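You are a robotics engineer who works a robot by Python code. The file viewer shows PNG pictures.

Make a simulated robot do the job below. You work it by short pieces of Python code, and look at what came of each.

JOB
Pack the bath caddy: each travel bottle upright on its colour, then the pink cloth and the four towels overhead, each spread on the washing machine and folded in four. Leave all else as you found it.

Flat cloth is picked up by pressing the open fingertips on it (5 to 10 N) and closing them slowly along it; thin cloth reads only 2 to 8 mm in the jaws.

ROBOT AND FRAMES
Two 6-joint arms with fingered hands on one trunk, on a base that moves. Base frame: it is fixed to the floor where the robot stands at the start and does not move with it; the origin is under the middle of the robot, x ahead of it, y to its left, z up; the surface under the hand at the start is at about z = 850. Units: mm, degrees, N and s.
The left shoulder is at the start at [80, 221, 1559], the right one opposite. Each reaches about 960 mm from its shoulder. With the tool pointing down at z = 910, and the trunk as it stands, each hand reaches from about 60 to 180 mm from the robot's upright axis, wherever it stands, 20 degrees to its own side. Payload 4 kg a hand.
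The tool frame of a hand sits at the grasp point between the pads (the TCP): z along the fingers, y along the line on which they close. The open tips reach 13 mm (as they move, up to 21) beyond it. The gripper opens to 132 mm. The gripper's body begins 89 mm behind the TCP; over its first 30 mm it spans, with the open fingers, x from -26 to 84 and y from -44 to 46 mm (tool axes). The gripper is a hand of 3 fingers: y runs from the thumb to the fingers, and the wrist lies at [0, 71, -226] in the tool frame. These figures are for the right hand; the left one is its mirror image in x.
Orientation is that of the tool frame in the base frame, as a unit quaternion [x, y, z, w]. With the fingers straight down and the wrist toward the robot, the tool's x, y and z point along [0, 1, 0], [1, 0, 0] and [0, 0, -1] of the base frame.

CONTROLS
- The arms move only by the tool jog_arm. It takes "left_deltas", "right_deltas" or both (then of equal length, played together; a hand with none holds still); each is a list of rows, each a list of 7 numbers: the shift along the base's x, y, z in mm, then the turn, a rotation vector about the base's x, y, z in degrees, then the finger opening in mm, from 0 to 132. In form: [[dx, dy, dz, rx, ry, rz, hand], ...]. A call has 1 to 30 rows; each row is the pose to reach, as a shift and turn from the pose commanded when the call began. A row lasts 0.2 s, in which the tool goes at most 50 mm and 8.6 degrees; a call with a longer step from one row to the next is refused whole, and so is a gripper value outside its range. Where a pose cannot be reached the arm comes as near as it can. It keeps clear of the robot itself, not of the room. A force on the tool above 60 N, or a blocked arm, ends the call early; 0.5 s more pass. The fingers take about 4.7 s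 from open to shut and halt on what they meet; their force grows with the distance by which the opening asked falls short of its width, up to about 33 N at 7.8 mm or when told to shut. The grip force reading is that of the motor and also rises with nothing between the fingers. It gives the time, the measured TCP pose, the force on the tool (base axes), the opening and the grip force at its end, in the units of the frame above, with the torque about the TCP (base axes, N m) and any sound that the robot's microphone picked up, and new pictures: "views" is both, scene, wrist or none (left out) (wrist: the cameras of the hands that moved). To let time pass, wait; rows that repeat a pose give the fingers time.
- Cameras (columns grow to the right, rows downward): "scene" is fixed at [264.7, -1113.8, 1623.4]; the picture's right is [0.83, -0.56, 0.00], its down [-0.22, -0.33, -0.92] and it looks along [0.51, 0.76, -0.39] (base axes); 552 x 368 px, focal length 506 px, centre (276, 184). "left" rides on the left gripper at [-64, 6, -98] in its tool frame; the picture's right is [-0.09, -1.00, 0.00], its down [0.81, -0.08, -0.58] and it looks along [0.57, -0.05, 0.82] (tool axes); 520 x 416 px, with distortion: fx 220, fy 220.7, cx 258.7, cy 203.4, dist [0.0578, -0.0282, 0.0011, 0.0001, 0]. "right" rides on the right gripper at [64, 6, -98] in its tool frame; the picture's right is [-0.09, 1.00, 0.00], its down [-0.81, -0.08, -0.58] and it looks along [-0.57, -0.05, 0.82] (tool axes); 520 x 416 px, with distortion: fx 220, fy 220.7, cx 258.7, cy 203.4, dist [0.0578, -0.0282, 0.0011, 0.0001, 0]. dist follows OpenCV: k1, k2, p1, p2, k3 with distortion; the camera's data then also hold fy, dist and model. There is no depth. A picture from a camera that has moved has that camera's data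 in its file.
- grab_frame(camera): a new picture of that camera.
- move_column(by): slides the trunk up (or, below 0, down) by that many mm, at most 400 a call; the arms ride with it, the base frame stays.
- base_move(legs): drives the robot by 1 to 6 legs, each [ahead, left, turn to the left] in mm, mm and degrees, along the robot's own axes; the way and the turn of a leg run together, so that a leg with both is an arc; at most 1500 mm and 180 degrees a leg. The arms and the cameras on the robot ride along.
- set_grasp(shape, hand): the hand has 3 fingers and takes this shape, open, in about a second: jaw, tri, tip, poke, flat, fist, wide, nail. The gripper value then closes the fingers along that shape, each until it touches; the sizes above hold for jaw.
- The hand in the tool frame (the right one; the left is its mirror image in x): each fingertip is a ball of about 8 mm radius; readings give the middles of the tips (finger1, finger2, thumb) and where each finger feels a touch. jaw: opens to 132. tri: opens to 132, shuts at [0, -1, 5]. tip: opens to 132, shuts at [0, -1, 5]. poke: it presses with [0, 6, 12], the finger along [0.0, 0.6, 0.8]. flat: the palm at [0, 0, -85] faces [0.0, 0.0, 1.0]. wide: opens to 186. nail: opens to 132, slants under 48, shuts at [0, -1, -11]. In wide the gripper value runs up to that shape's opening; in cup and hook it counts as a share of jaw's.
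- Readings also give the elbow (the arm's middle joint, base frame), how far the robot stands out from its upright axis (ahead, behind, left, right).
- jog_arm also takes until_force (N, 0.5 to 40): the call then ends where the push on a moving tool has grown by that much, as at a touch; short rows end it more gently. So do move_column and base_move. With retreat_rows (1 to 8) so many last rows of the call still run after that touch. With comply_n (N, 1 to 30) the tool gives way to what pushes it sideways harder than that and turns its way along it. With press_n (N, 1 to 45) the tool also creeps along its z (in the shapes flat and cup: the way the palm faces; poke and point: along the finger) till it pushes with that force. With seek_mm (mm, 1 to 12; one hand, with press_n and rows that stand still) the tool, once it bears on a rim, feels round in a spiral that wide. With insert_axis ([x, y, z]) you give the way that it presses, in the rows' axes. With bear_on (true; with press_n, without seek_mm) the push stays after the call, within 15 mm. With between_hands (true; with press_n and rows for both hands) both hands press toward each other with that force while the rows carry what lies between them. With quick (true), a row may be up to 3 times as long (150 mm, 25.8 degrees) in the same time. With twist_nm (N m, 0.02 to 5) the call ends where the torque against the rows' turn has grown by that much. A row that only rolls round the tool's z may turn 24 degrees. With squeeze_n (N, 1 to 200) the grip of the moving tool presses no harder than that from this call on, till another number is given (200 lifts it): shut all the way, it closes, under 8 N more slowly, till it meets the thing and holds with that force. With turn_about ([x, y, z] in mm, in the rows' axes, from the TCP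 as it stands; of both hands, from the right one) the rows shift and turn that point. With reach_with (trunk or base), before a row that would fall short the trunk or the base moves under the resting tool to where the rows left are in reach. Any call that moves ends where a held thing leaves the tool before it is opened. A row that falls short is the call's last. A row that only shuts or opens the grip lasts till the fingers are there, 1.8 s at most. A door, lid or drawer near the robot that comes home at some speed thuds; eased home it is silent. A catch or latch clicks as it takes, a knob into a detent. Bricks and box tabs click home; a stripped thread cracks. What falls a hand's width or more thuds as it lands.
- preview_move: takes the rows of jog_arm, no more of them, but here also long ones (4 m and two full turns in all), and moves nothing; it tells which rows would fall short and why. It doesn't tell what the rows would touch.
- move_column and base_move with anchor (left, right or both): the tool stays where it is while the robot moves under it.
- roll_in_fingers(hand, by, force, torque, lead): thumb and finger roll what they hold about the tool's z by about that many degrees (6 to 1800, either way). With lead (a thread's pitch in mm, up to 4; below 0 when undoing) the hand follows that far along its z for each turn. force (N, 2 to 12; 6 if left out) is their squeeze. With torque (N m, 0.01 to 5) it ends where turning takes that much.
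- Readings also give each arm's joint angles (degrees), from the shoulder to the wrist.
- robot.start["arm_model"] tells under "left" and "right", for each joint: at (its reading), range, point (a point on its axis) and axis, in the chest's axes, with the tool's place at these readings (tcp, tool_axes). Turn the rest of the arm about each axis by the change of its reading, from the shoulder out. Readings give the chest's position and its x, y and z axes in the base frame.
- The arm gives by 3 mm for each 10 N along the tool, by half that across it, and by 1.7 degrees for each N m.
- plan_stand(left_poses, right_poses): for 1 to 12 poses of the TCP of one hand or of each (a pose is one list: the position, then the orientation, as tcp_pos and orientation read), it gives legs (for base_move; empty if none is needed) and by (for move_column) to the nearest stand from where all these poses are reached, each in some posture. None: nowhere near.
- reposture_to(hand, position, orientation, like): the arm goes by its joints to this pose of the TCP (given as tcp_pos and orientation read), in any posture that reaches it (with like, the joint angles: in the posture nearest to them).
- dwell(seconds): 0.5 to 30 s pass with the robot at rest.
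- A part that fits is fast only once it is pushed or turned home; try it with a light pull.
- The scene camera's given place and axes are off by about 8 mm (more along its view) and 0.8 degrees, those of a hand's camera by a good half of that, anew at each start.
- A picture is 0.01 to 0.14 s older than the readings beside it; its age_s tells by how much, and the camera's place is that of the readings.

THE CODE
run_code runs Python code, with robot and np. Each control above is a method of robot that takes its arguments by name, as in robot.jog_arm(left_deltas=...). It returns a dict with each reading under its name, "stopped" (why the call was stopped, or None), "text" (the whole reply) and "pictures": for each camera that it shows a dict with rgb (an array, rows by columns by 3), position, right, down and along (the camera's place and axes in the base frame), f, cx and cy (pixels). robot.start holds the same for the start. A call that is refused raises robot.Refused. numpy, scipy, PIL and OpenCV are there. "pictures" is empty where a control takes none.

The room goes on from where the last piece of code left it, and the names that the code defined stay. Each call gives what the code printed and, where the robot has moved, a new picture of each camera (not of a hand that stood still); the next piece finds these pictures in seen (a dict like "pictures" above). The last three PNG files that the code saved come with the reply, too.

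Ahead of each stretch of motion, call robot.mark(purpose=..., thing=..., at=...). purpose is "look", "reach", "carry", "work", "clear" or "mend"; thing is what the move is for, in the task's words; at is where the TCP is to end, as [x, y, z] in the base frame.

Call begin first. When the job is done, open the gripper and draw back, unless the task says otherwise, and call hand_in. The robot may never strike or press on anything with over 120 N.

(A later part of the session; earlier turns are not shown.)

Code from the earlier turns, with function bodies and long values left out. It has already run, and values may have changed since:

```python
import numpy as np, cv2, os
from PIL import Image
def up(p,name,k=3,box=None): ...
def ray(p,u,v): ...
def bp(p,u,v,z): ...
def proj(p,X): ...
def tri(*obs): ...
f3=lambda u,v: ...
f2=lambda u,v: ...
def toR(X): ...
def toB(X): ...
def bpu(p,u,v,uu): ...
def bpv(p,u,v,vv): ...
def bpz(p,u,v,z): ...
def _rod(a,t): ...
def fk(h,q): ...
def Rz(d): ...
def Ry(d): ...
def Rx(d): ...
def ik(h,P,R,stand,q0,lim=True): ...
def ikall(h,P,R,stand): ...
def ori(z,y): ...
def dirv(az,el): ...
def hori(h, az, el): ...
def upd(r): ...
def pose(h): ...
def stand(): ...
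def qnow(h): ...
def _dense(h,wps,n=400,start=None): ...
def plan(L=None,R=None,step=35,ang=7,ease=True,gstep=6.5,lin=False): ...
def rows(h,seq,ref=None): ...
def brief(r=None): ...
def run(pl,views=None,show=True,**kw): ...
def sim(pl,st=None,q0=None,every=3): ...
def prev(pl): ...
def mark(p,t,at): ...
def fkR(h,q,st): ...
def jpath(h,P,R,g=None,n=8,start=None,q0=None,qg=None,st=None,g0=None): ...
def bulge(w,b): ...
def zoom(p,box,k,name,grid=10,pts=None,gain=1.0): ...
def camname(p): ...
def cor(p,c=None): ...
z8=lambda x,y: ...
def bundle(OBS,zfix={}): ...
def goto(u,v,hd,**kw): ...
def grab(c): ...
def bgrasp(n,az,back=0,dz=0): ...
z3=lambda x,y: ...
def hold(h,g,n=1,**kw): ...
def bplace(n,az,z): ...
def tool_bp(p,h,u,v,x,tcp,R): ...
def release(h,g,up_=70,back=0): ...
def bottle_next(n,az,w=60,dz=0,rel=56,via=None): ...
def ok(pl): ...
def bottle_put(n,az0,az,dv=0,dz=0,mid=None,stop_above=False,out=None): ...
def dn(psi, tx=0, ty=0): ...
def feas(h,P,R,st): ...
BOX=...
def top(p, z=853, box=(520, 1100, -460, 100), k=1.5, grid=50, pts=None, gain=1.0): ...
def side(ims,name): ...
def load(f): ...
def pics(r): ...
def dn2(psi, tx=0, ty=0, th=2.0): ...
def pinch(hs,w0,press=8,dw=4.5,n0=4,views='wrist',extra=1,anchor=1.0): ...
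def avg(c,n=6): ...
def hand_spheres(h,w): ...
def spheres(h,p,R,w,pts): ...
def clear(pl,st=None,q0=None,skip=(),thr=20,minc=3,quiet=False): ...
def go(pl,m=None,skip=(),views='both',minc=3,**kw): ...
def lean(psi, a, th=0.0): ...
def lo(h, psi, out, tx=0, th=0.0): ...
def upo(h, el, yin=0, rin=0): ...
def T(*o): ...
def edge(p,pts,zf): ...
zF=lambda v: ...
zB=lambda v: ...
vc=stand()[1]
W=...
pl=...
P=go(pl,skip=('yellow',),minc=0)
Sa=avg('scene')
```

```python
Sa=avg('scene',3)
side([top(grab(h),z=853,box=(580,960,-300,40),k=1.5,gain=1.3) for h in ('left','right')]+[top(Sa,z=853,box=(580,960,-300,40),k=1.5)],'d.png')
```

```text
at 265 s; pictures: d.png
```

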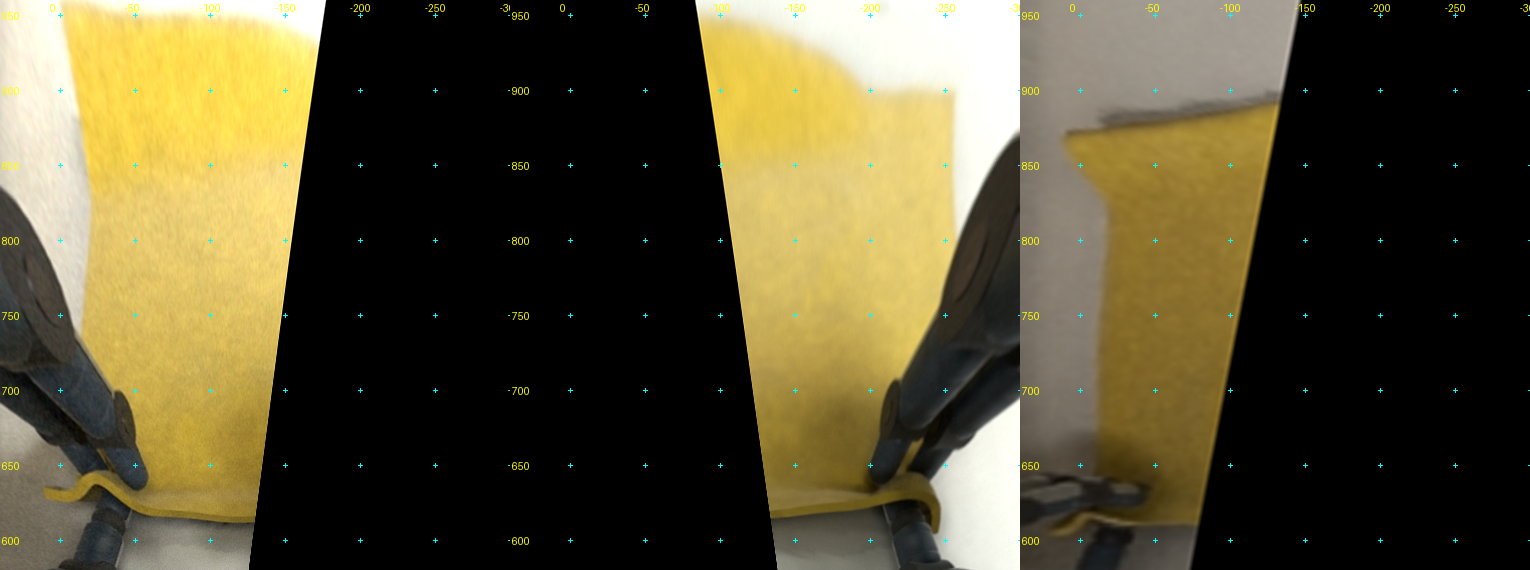

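```python
pl=plan(L=[([580,-42,872],upo('left',-50,12))],R=[([581,-216,872],upo('right',-50,12))],step=14)
P=go(pl,('work','yellow towel',[580,-42,872]),skip=('yellow',),minc=0)
```

```text
left 5 rows ikerr 0.0 qmin [-20. -20. 112.   9. -96.  11.] qmax [-17. -14. 117.   9. -94.  13.] maxdq 2.0
right 5 rows ikerr 0.0 qmin [-20. -20. 112.   9. -96.  11.] qmax [-18. -14. 117.   9. -94.  13.] maxdq 2.0
arm-arm 40 row 0
{('left', 'wm'): (4, 'row', 0, 'sph', 10), ('right', 'wm'): (4, 'row', 0, 'sph', 10)} GOOD
t 270.8 stopped None stand [ 174.7 -129.2    0.  1447.9]
  left [579.7 -42.1 872.1] z [0.63, -0.21, -0.75] y [0.77, -0.01, 0.64] w 0.0 gf 33.1 F [-0.1 -0.  -2.4] q [-20. -20. 117.   9. -94.  13.]
  right [ 581.1 -216.3  871.7] z [0.63, 0.21, -0.75] y [0.77, 0.0, 0.64] w 0.0 gf 33.4 F [0.4 2.  0.4] q [-20. -19. 117.   9. -95.  13.]
   | left joints allow a turn about the tool's z of: [190.0, -150.0]
   | right joints allow a turn about the tool's z of: [150.0, -190.0]
at 271 s; pictures: scene, right, left
```

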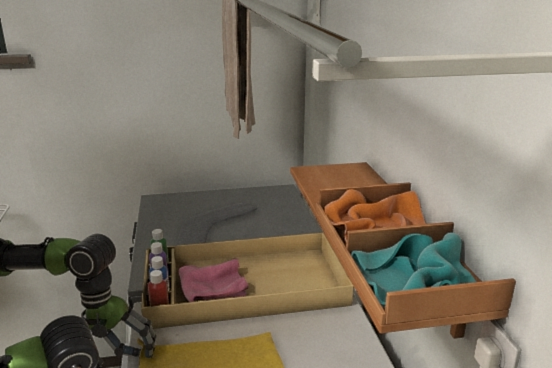

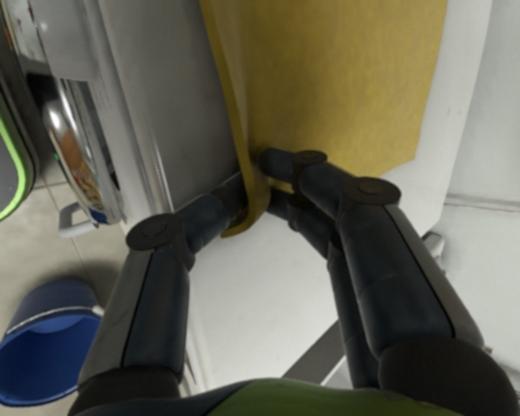

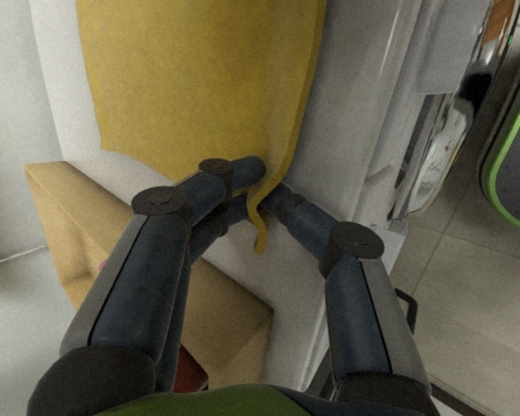

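```python
def let_go_edge(w=22,back=42):
    out={}
    for h in ('left','right'):
        p,R=pose(h);y=R[:,1];out[h]=[(p+y*w/2,R,w),(p+y*w/2+[-back*.5,0,1],R,w+3),(p+y*w/2+[-back,0,8],R,w+6)]
    return out
def cat(a,b):
    return {h:a[h]+b[h] for h in a}
lg=let_go_edge();wl={}
for h,v in (('left',-52),('right',-222)):
    p,R,g=lg[h][-1];a=(p+[-5,0,35],R)
    wl[h]=[(p,R,g),(a[0],R,g+3)]+bulge(jpath(h,[712,v,935],lo(h,151,0,0,2.5),46,start=a,qg=[-15,10,100,10,-65,160],g0=g+3),[0,0,25])
pl=plan(L=[lg['left'][0],lg['left'][1]]+wl['left'],R=[lg['right'][0],lg['right'][1]]+wl['right'],ang=8,gstep=22)
P=go(pl,('reach','yellow towel',[712,-52,935]),skip=('yellow',),minc=0)
if P: side([top(P[h],z=853,box=(520,900,-320,40),k=2,gain=1.2) for h in ('left','right')],'c.png')
```

```text
left 25 rows ikerr 0.0 qmin [ -24.  -25.  103.    8. -100.   13.] qmax [-16.   7. 129.   9. -74. 167.] maxdq 8.0
right 25 rows ikerr 0.0 qmin [ -24.  -25.  103.    9. -100.   12.] qmax [-14.   7. 129.  10. -74. 165.] maxdq 8.0
arm-arm 36 row 4
{('left', 'wm'): (6, 'row', 1, 'sph', 10), ('left', 'bottles'): (14, 'row', 13, 'sph', 6), ('right', 'wm'): (5, 'row', 1, 'sph', 10)} GOOD
t 280.6 stopped None stand [ 174.6 -129.3    0.  1447.9]
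  left [712.9 -52.1 935.2] z [-0.04, 0.02, -1.0] y [-0.88, 0.48, 0.04] w 44.1 gf 0.1 F [ 0.3  0.5 -0.7] q [-16.   7. 103.   8. -74. 168.]
  right [ 713.  -222.8  934.5] z [-0.04, -0.02, -1.0] y [-0.87, -0.49, 0.05] w 44.3 gf 0.3 F [-0.3 -0.1 -0.1] q [-14.   7. 104.  10. -74. 165.]
   | left joints allow a turn about the tool's z of: [90.0, 0.0]
   | right joints allow a turn about the tool's z of: [0.0, -80.0]
at 281 s; pictures: scene, right, left, c.png
```

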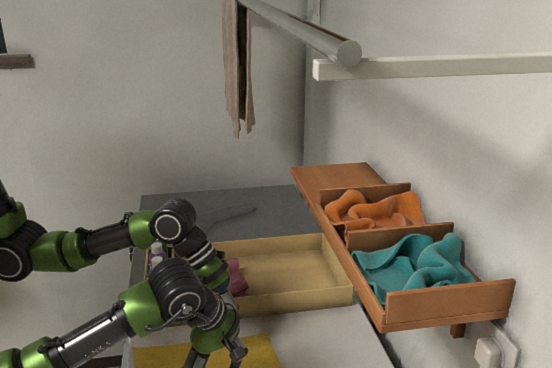

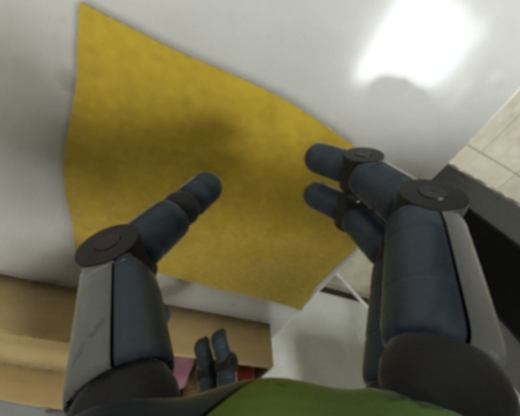

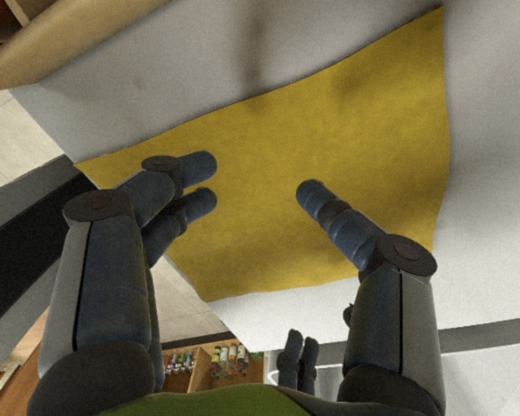

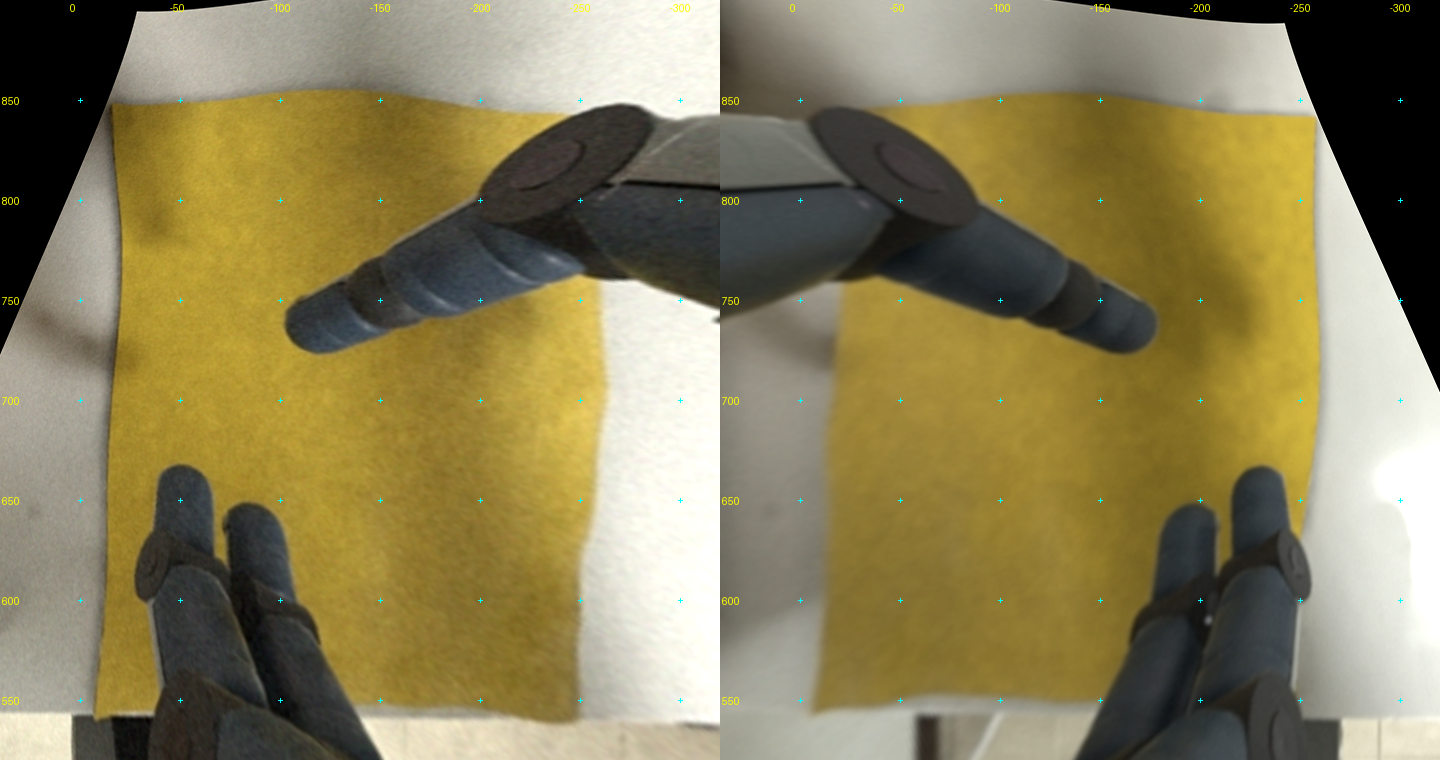

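```python
pl=plan(L=[([706,-51,872],lo('left',152,0,0,2.5),44)],R=[([702,-226,872],lo('right',152,0,0,2.5),44)],step=22)
P=go(pl,('reach','yellow towel',[706,-51,866]),skip=('yellow',),minc=0,views=None)
mark('work','yellow towel',[706,-51,864])
r=pinch(['left','right'],44,press=8,anchor=0,n0=4);P=pics(r)
side([top(P[h],z=853,box=(520,900,-320,40),k=2,gain=1.2) for h in ('left','right')],'c.png')
```

```text
left 4 rows ikerr 0.0 qmin [-16.   5.  95.   8. -72. 167.] qmax [-16.   7. 101.   8. -63. 167.] maxdq 3.0
right 4 rows ikerr 0.0 qmin [-14.   3.  97.  10. -72. 164.] qmax [-14.   6. 102.  10. -64. 165.] maxdq 3.0
arm-arm 90 row 0
{('left', 'wm'): (9, 'row', 3, 'sph', 10), ('right', 'wm'): (9, 'row', 3, 'sph', 10)} GOOD
t 281.9 stopped None stand [ 174.7 -129.2    0.  1447.9]
  left [705.3 -50.4 872. ] z [-0.04, 0.02, -1.0] y [-0.88, 0.47, 0.05] w 43.1 gf 0.1 F [ 0.1 -0.2  0.3] q [-16.   5.  96.   8. -64. 167.]
  right [ 701.7 -225.8  872.2] z [-0.04, -0.01, -1.0] y [-0.88, -0.47, 0.04] w 43.3 gf 0.0 F [ 0.2  0.4 -0.3] q [-14.   3.  97.  10. -64. 164.]
   | left joints allow a turn about the tool's z of: [100.0, 0.0]
   | right joints allow a turn about the tool's z of: [0.0, -100.0]
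t 287.5 stopped None stand [ 174.6 -129.3    0.  1448. ]
  left [705.5 -51.2 864.1] z [-0.04, 0.02, -1.0] y [-0.88, 0.47, 0.04] w 9.9 gf 32.4 F [-0.9  0.   7.6] q [-16.   5.  94.   8. -62. 167.]
  right [ 700.9 -225.7  863.4] z [-0.04, -0.02, -1.0] y [-0.88, -0.47, 0.04] w 10.8 gf 32.4 F [-0.3 -0.3  7.4] q [-14.   4.  96.  10. -63. 164.]
   | left joints allow a turn about the tool's z of: [100.0, 0.0]
   | right joints allow a turn about the tool's z of: [0.0, -100.0]
left tips [[-11.6, 8.0, 2.8], [12.1, 7.8, 3.3], [-0.1, -6.6, 0.8]]
right tips [[12.2, 8.1, 2.6], [-12.3, 7.9, 1.8], [-0.4, -7.3, 0.2]]
at 288 s; pictures: scene, right, left, c.png
```

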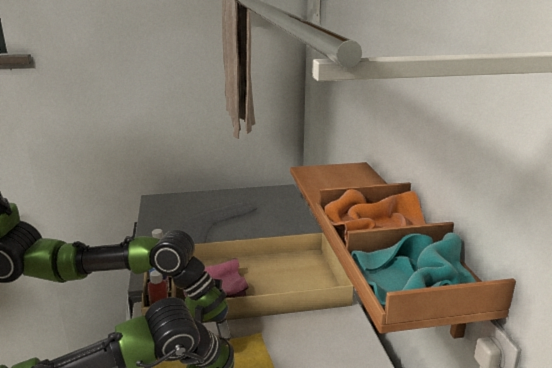

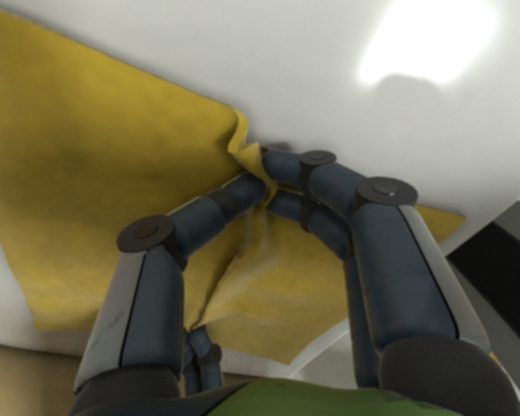

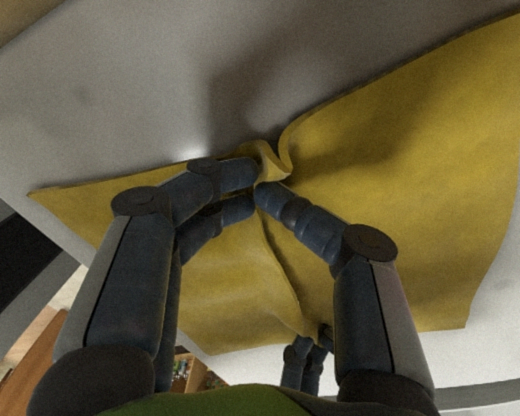

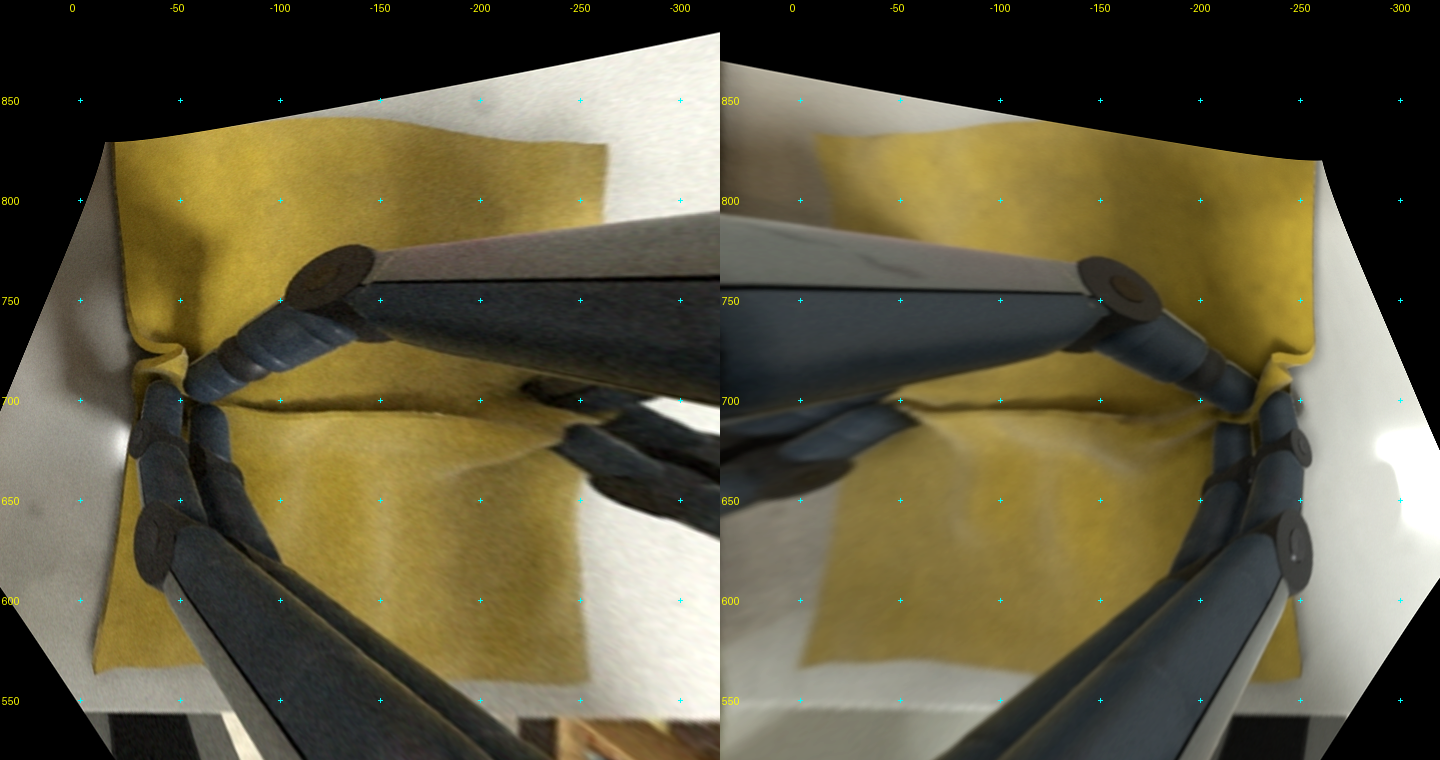

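```python
def arc(L,z_end,drag=25,h0=15,floor=850):
    # points (distance travelled, z) for laying down a sheet that hangs L below the TCP
    zc=floor+L;pts=[(0,zc+h0),(14,zc+1)]
    for a in (68,46,26):
        z=max(z_end+12,floor+10+(L-10)*np.sin(np.radians(a)));pts.append((14+(L-10)*np.cos(np.radians(a))+drag*(90-a)/90,z))
    pts.append((14+L-10+drag,z_end));return pts
a,Ra=pose('left');b,Rb=pose('right')
A=arc(142,869,drag=35);u0=660+A[-1][0];print(A,u0)
W=[(712,890,0,151),(750,965,3,147),(u0-25,1012,6,145)]+[(u0-d,z,8+10*d/A[-1][0],146) for d,z in A]
pl=plan(L=[([u,-50,z],lo('left',ps,0,t)) for u,z,t,ps in W],R=[([u,-227,z],lo('right',ps,0,t)) for u,z,t,ps in W],step=20)
P=go(pl,('work','yellow towel',[660,-50,869]),skip=('yellow',),minc=0)
if P: side([top(P[h],z=855,box=(600,880,-320,40),k=2,gain=1.2) for h in ('left','right')],'c.png')
```

```text
[(0, 1007), (14, 993), (np.float64(72.00362588645594), np.float64(982.3882688028159)), (np.float64(122.80601601169874), np.float64(954.9528536447019)), (np.float64(157.52970300037893), np.float64(917.8649913761582)), (181, 869)] 841
left 25 rows ikerr 0.0 qmin [-20. -13.  91.   7. -75. 156.] qmax [-12.  22. 113.  14. -40. 166.] maxdq 4.0
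right 25 rows ikerr 0.0 qmin [-17. -14.  92.  11. -76. 154.] qmax [-10.  22. 113.  16. -40. 163.] maxdq 4.0
arm-arm 97 row 0
{('left', 'wm'): (2, 'row', 24, 'sph', 5), ('right', 'wm'): (2, 'row', 24, 'sph', 0)} GOOD
t 293.1 stopped None stand [ 174.7 -129.2    0.  1448.2]
  left [659.8 -49.9 868.1] z [0.31, 0.0, -0.95] y [-0.79, 0.56, -0.25] w 9.5 gf 32.9 F [ 0.6 -0.5  2.6] q [-20. -13. 108.   7. -40. 159.]
  right [ 660.3 -226.9  868.5] z [0.31, -0.0, -0.95] y [-0.79, -0.56, -0.25] w 10.3 gf 33.0 F [2.1 1.  5.7] q [-17. -14. 108.  12. -40. 154.]
   | left joints allow a turn about the tool's z of: [120.0, 0.0]
   | right joints allow a turn about the tool's z of: [10.0, -120.0]
at 293 s; pictures: scene, right, left, c.png
```

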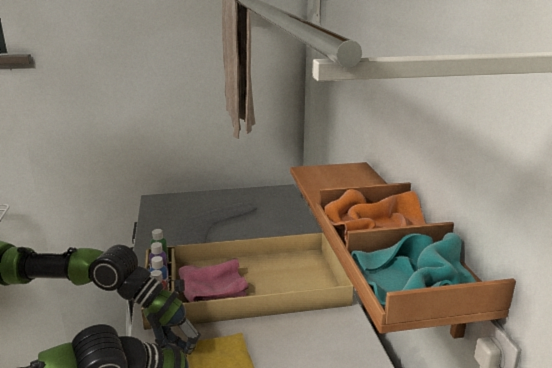

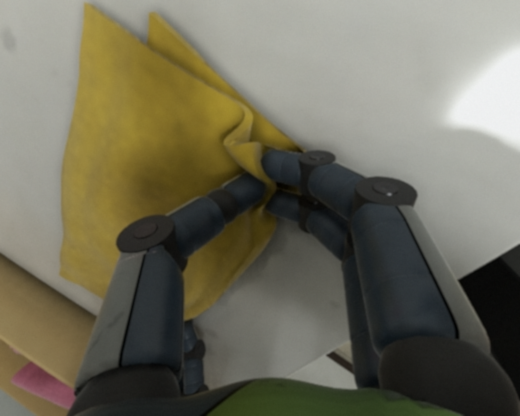

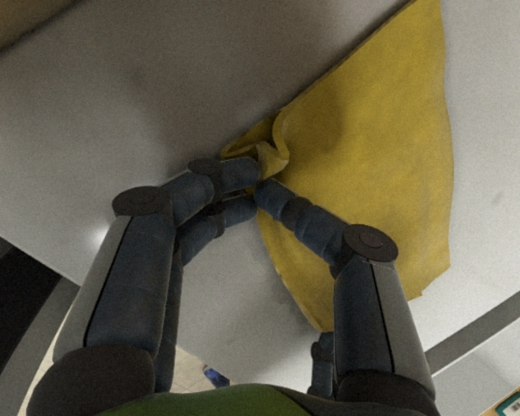

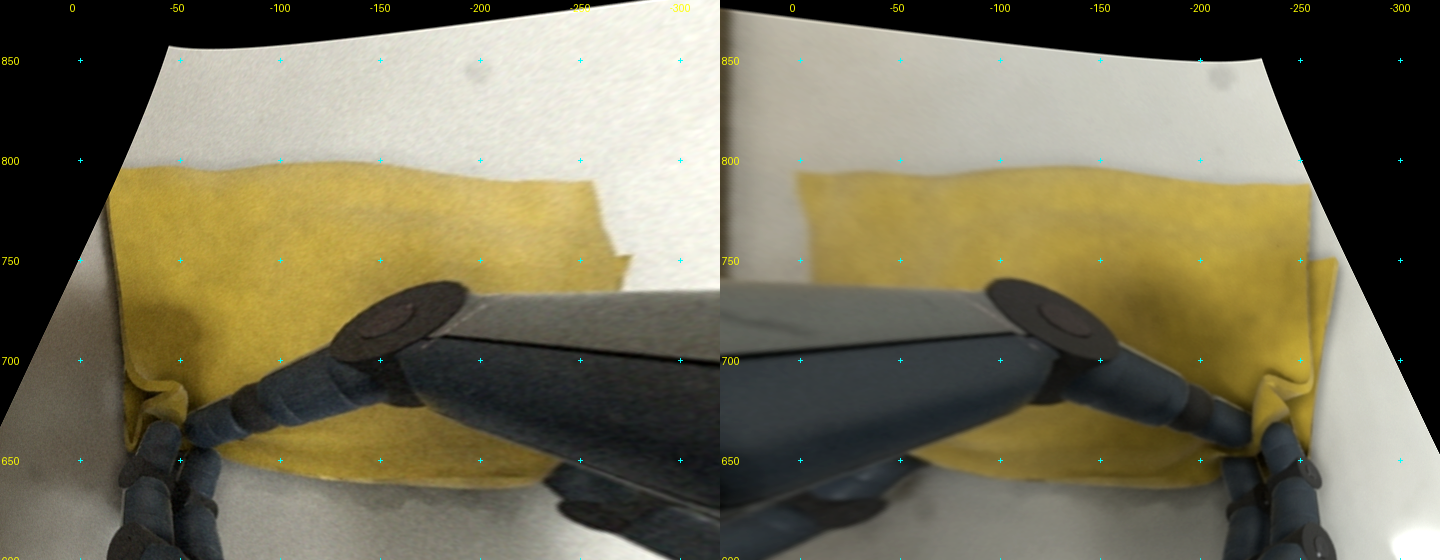

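```python
zoom(avg('right',3),(60,0,360,330),3,'a.png',grid=0,gain=1.5);zoom(avg('left',3),(200,0,500,340),3,'b.png',grid=0,gain=1.5);zoom(avg('scene',3),(170,315,280,368),10,'d.png',grid=0,gain=1.3)
```

```text
at 294 s; pictures: a.png, b.png, d.png
```

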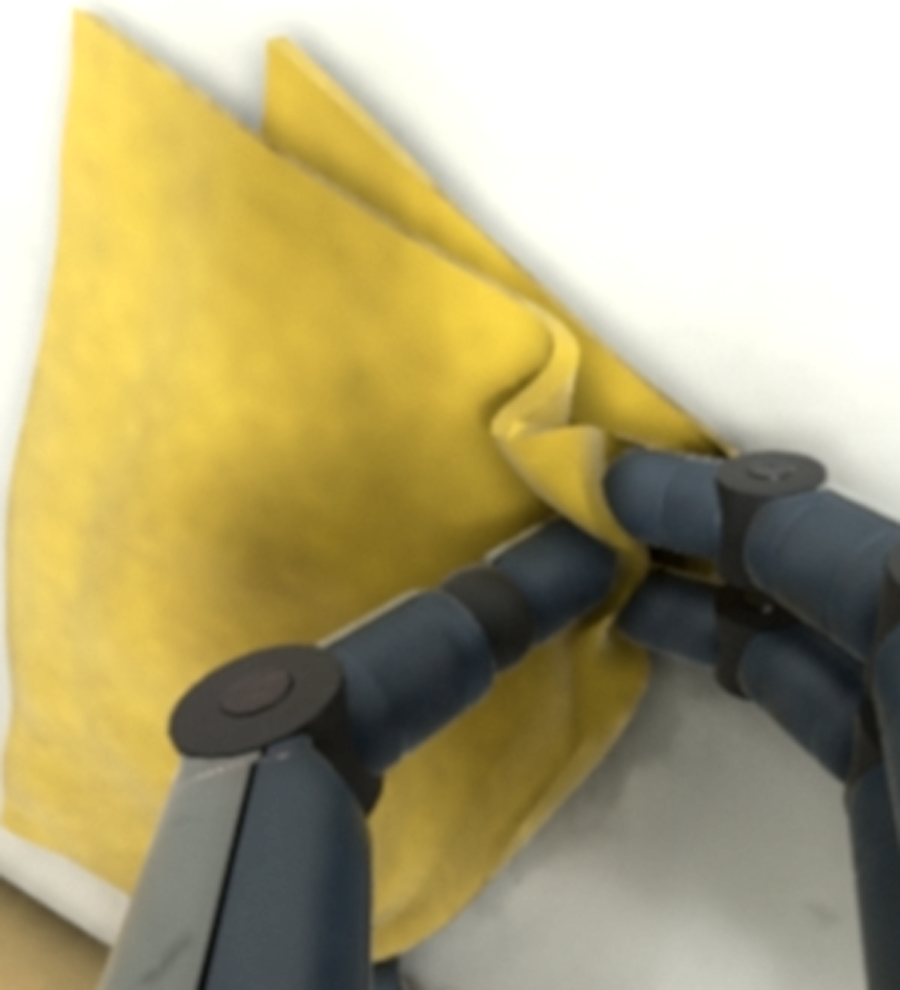

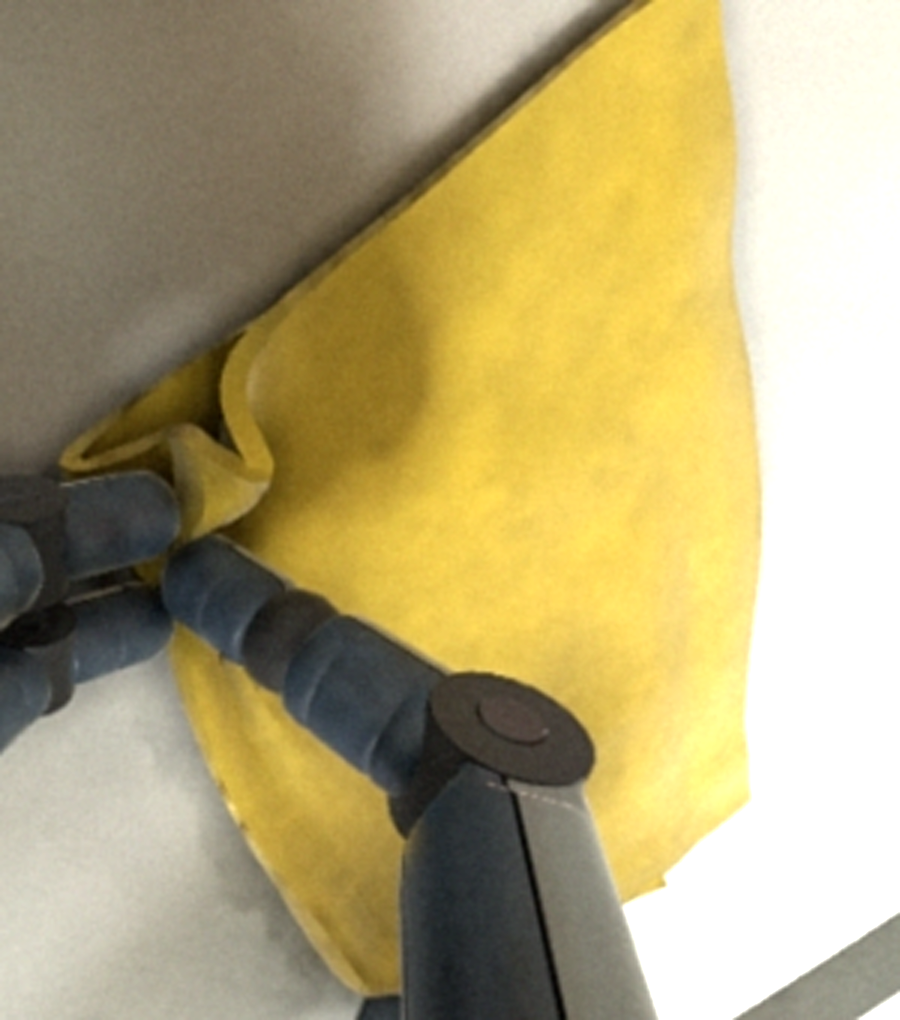

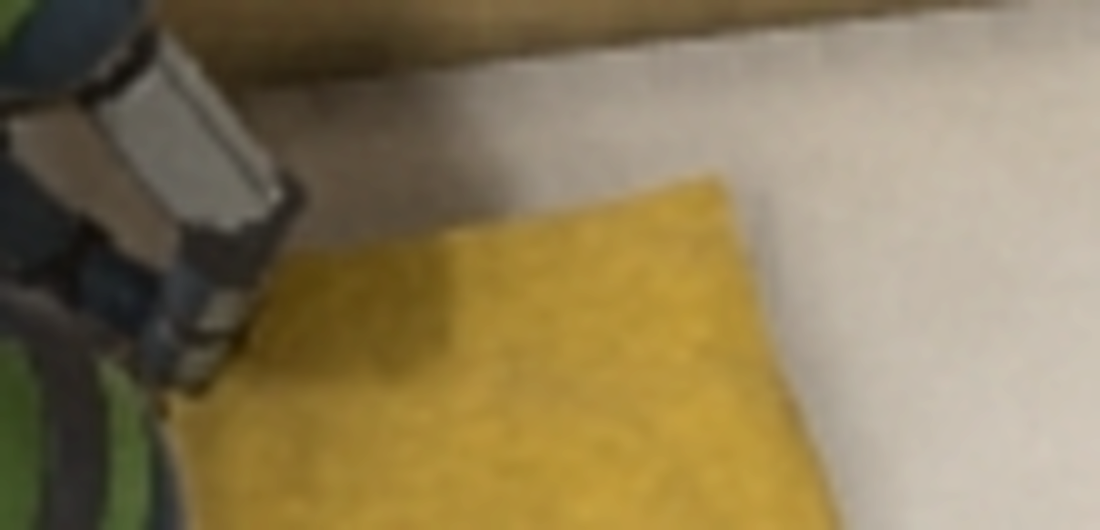

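```python
W=[(652,885),(615,886),(592,876)]
pl=plan(L=[([u,-50,z],lo('left',144,0,14)) for u,z in W],R=[([u,-227,z],lo('right',144,0,14)) for u,z in W],step=14)
P=go(pl,('mend','yellow towel',[592,-50,876]),skip=('yellow',),minc=0)
if P: side([top(P[h],z=855,box=(540,820,-320,40),k=2,gain=1.2) for h in ('left','right')],'c.png')
```

```text
left 7 rows ikerr 0.0 qmin [-24. -21. 109.   6. -48. 157.] qmax [-19. -12. 116.  10. -43. 163.] maxdq 5.0
right 7 rows ikerr 0.0 qmin [-20. -22. 110.  10. -49. 153.] qmax [-16. -13. 117.  13. -43. 157.] maxdq 5.0
arm-arm 97 row 4
{('left', 'wm'): (9, 'row', 0, 'sph', 5), ('right', 'wm'): (9, 'row', 0, 'sph', 0)} GOOD
t 296.3 stopped None stand [ 174.7 -129.2    0.  1447.9]
  left [591.8 -49.4 874.1] z [0.24, -0.0, -0.97] y [-0.78, 0.59, -0.2] w 9.5 gf 32.9 F [ 0.3 -1.3 -1. ] q [-23. -21. 116.   6. -44. 162.]
  right [ 591.7 -227.3  873.6] z [0.25, 0.0, -0.97] y [-0.79, -0.59, -0.2] w 10.3 gf 33.2 F [ 1.2  2.3 -0.2] q [-20. -22. 117.  10. -44. 157.]
   | left joints allow a turn about the tool's z of: [110.0, 0.0]
   | right joints allow a turn about the tool's z of: [0.0, -110.0]
at 296 s; pictures: scene, right, left, c.png
```

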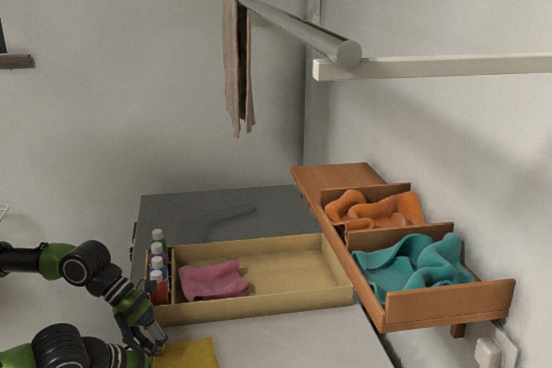

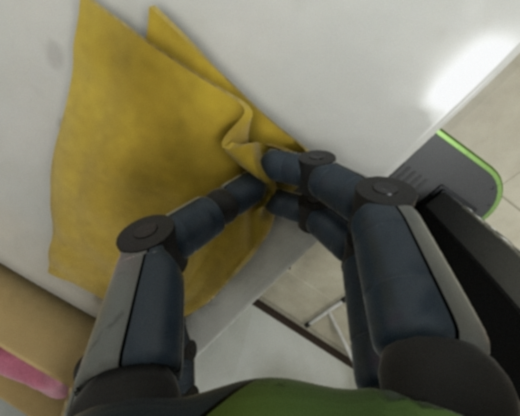

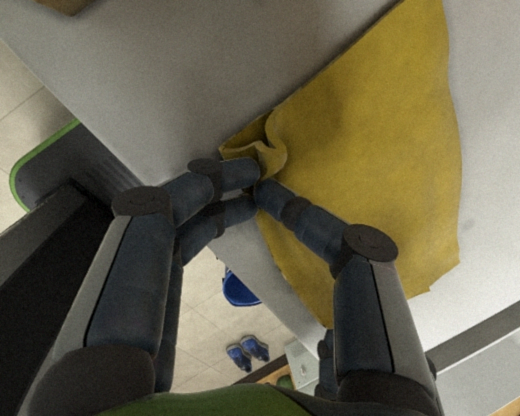

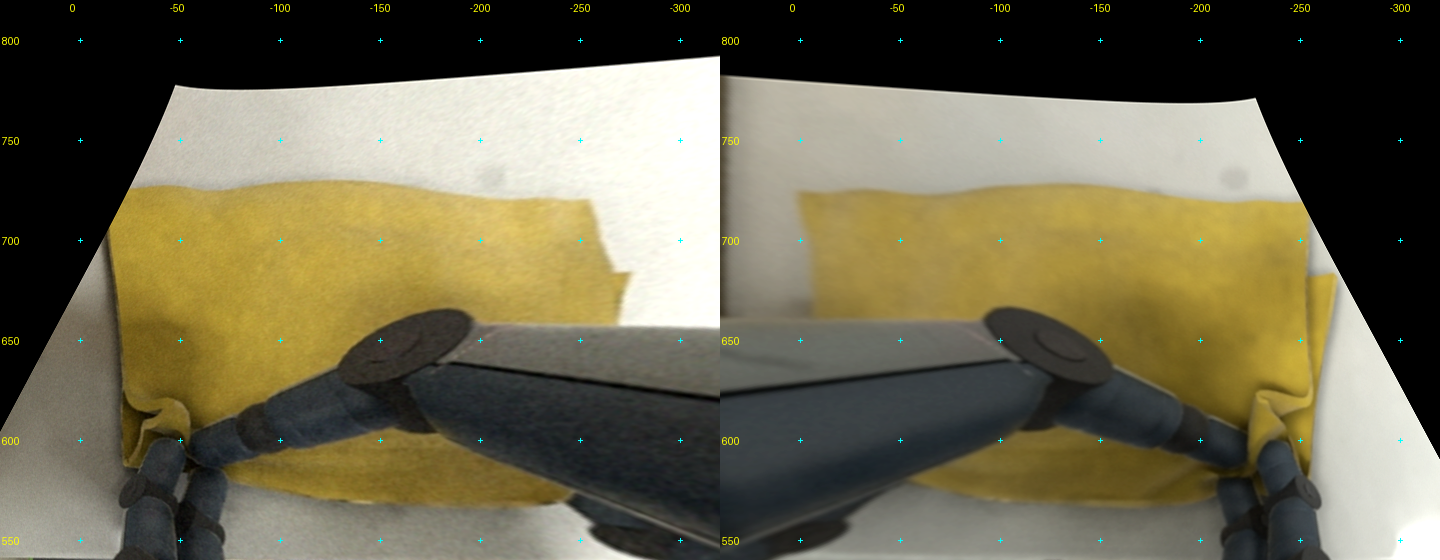

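```python
W=[(610,905,12),(665,975,10),(720,1022,10)]
pl=plan(L=[([u,-49,z],lo('left',144,0,t)) for u,z,t in W],R=[([u,-228,z],lo('right',144,0,t)) for u,z,t in W],step=22)
P=go(pl,('mend','yellow towel',[720,-50,1022]),skip=('yellow',),minc=0)
if P:
    Sa,La,Ra_=avg('scene',3),avg('left',3),avg('right',3)
    zoom(Sa,(160,270,280,368),9,'d.png',gain=1.3);zoom(La,(180,40,360,240),5,'a.png',gain=1.4);zoom(Ra_,(160,40,340,240),5,'b.png',gain=1.4)
```

```text
left 11 rows ikerr 0.0 qmin [-23. -20. 117.   7. -76. 159.] qmax [-15.   6. 121.  12. -46. 162.] maxdq 5.0
right 11 rows ikerr 0.0 qmin [-19. -21. 118.  11. -77. 156.] qmax [-12.   5. 122.  14. -46. 157.] maxdq 5.0
arm-arm 99 row 0
{('left', 'wm'): (18, 'row', 0, 'sph', 5), ('right', 'wm'): (17, 'row', 0, 'sph', 0)} GOOD
t 299.1 stopped None stand [ 174.6 -129.3    0.  1447.9]
  left [ 719.3  -49.3 1021.8] z [0.17, -0.0, -0.99] y [-0.8, 0.58, -0.14] w 6.3 gf 33.5 F [-0.7 -1.1 -1.5] q [-15.   6. 118.  12. -76. 159.]
  right [ 719.9 -227.9 1022.1] z [0.17, 0.0, -0.99] y [-0.79, -0.59, -0.14] w 10.3 gf 33.1 F [ 0.5  2.2 -0.7] q [-12.   5. 118.  14. -77. 157.]
   | left joints allow a turn about the tool's z of: [70.0, -10.0]
   | right joints allow a turn about the tool's z of: [10.0, -70.0]
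at 300 s; pictures: scene, right, left, d.png, a.png, b.png
```

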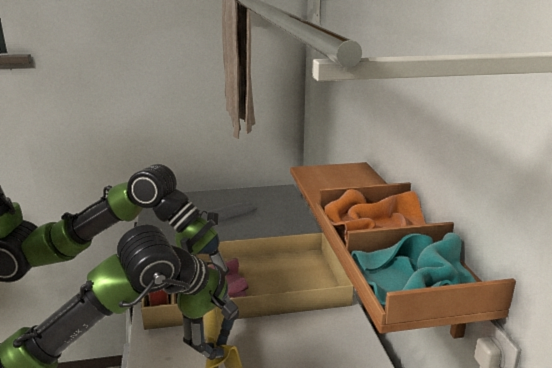

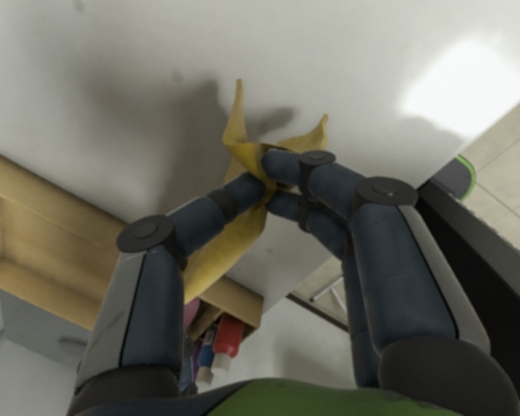

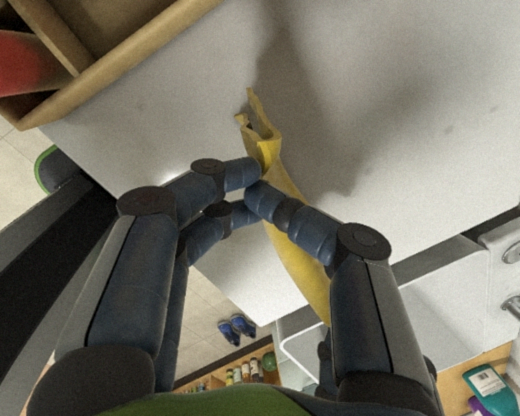

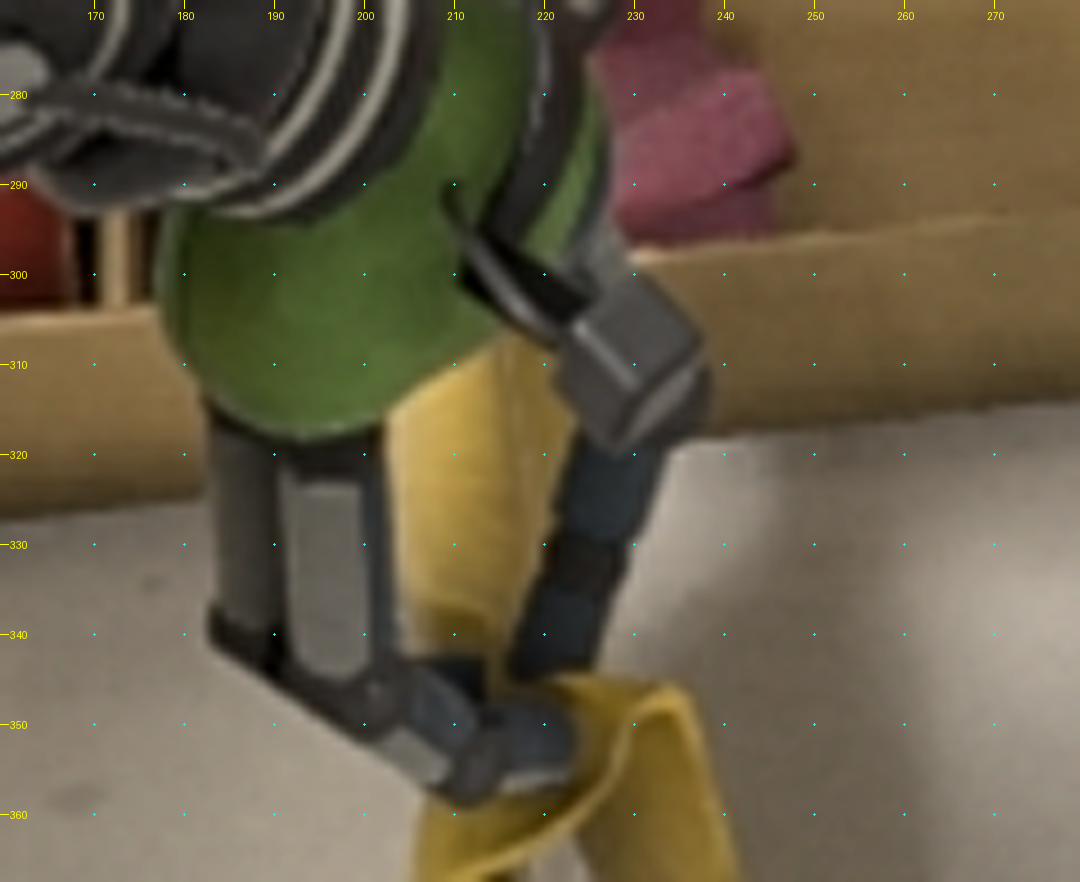

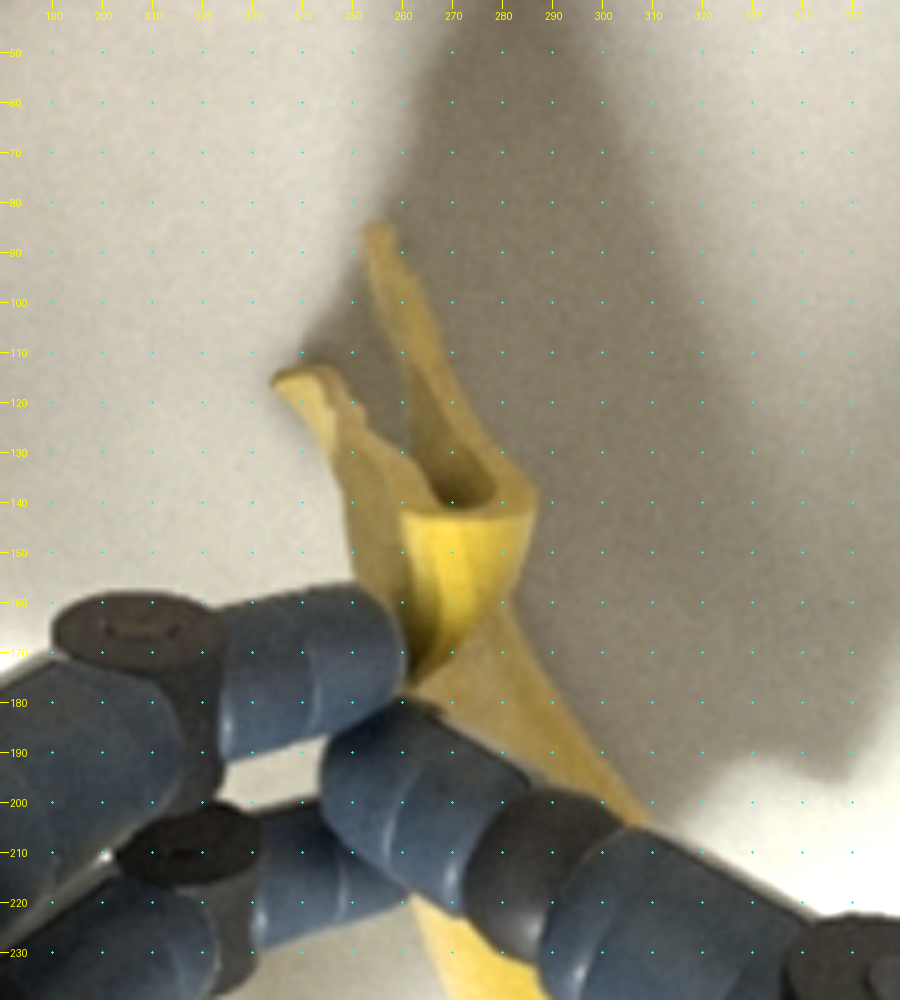

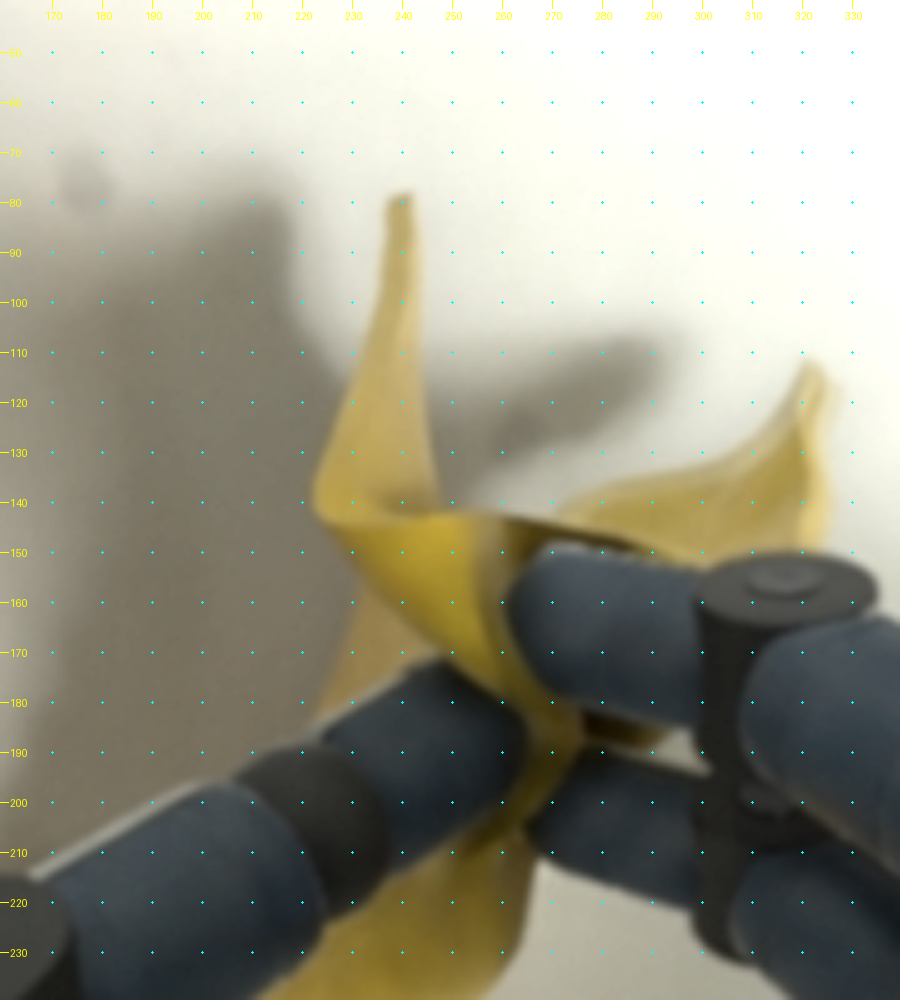

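```python
print(BOX)
print(pose('left'),pose('right'),stand())
```

```text
{'wm': ([540, -435, 0], [1092, 165, 850]), 'dry': ([532, 200, 0], [1094, 808, 852]), 'wall': ([1143, -2000, 0], [1300, 2000, 3000]), 'cadR': ([570, 51, 850], [1068, 61, 911]), 'cadL': ([570, 312, 850], [1068, 322, 911]), 'cadF': ([570, 51, 850], [640, 322, 911]), 'cadB': ([1060, 51, 850], [1068, 322, 911]), 'bottles': ([584, 69, 850], [627, 310, 978]), 'shelf': ([942, -395, 1143], [1143, 220, 1161]), 'lip': ([942, -395, 1143], [950, -32, 1182]), 'div1': ([950, -40, 1160], [1143, -32, 1210]), 'div2': ([950, -218, 1160], [1143, -210, 1210]), 'div3': ([947, -395, 1160], [1143, -387, 1210]), 'rod': ([826, -490, 1537], [853, 900, 1564]), 'brk': ([792, -480, 1515], [1143, -440, 1540]), 'yellow': ([822, 15, 1410], [858, 270, 1565]), 'taupe': ([820, 278, 1218], [858, 605, 1565]), 'brL': ([975, 153, 1105], [1143, 180, 1143]), 'brR': ([975, -355, 1105], [1143, -325, 1143]), 'pink': ([655, 105, 850], [825, 268, 896])}
(array([ 719.3,  -49.3, 1021.8]), array([[-0.6, -0.8,  0.2],
       [-0.8,  0.6, -0. ],
       [-0.1, -0.1, -1. ]])) (array([ 719.9, -227.9, 1022.1]), array([[ 0.6, -0.8,  0.2],
       [-0.8, -0.6,  0. ],
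       [ 0.1, -0.1, -1. ]])) (np.float64(174.63729884995578), np.float64(-129.2865571139986), np.float64(0.0), 1447.9)
at 300 s; pictures: none, as the robot has not moved
```

```python
BOX.pop('yellow',None)
s=avg('scene');l=avg('left',3);r_=avg('right',3)
zoom(s,(150,130,400,330),4,'a.png',grid=20)
side([Image.fromarray(l['rgb']).resize((780,624)),Image.fromarray(r_['rgb']).resize((780,624))],'b.png')
Image.fromarray(s['rgb']).resize((1104,736),Image.BICUBIC).save('c.png')
```

```text
at 305 s; pictures: a.png, b.png, c.png
```

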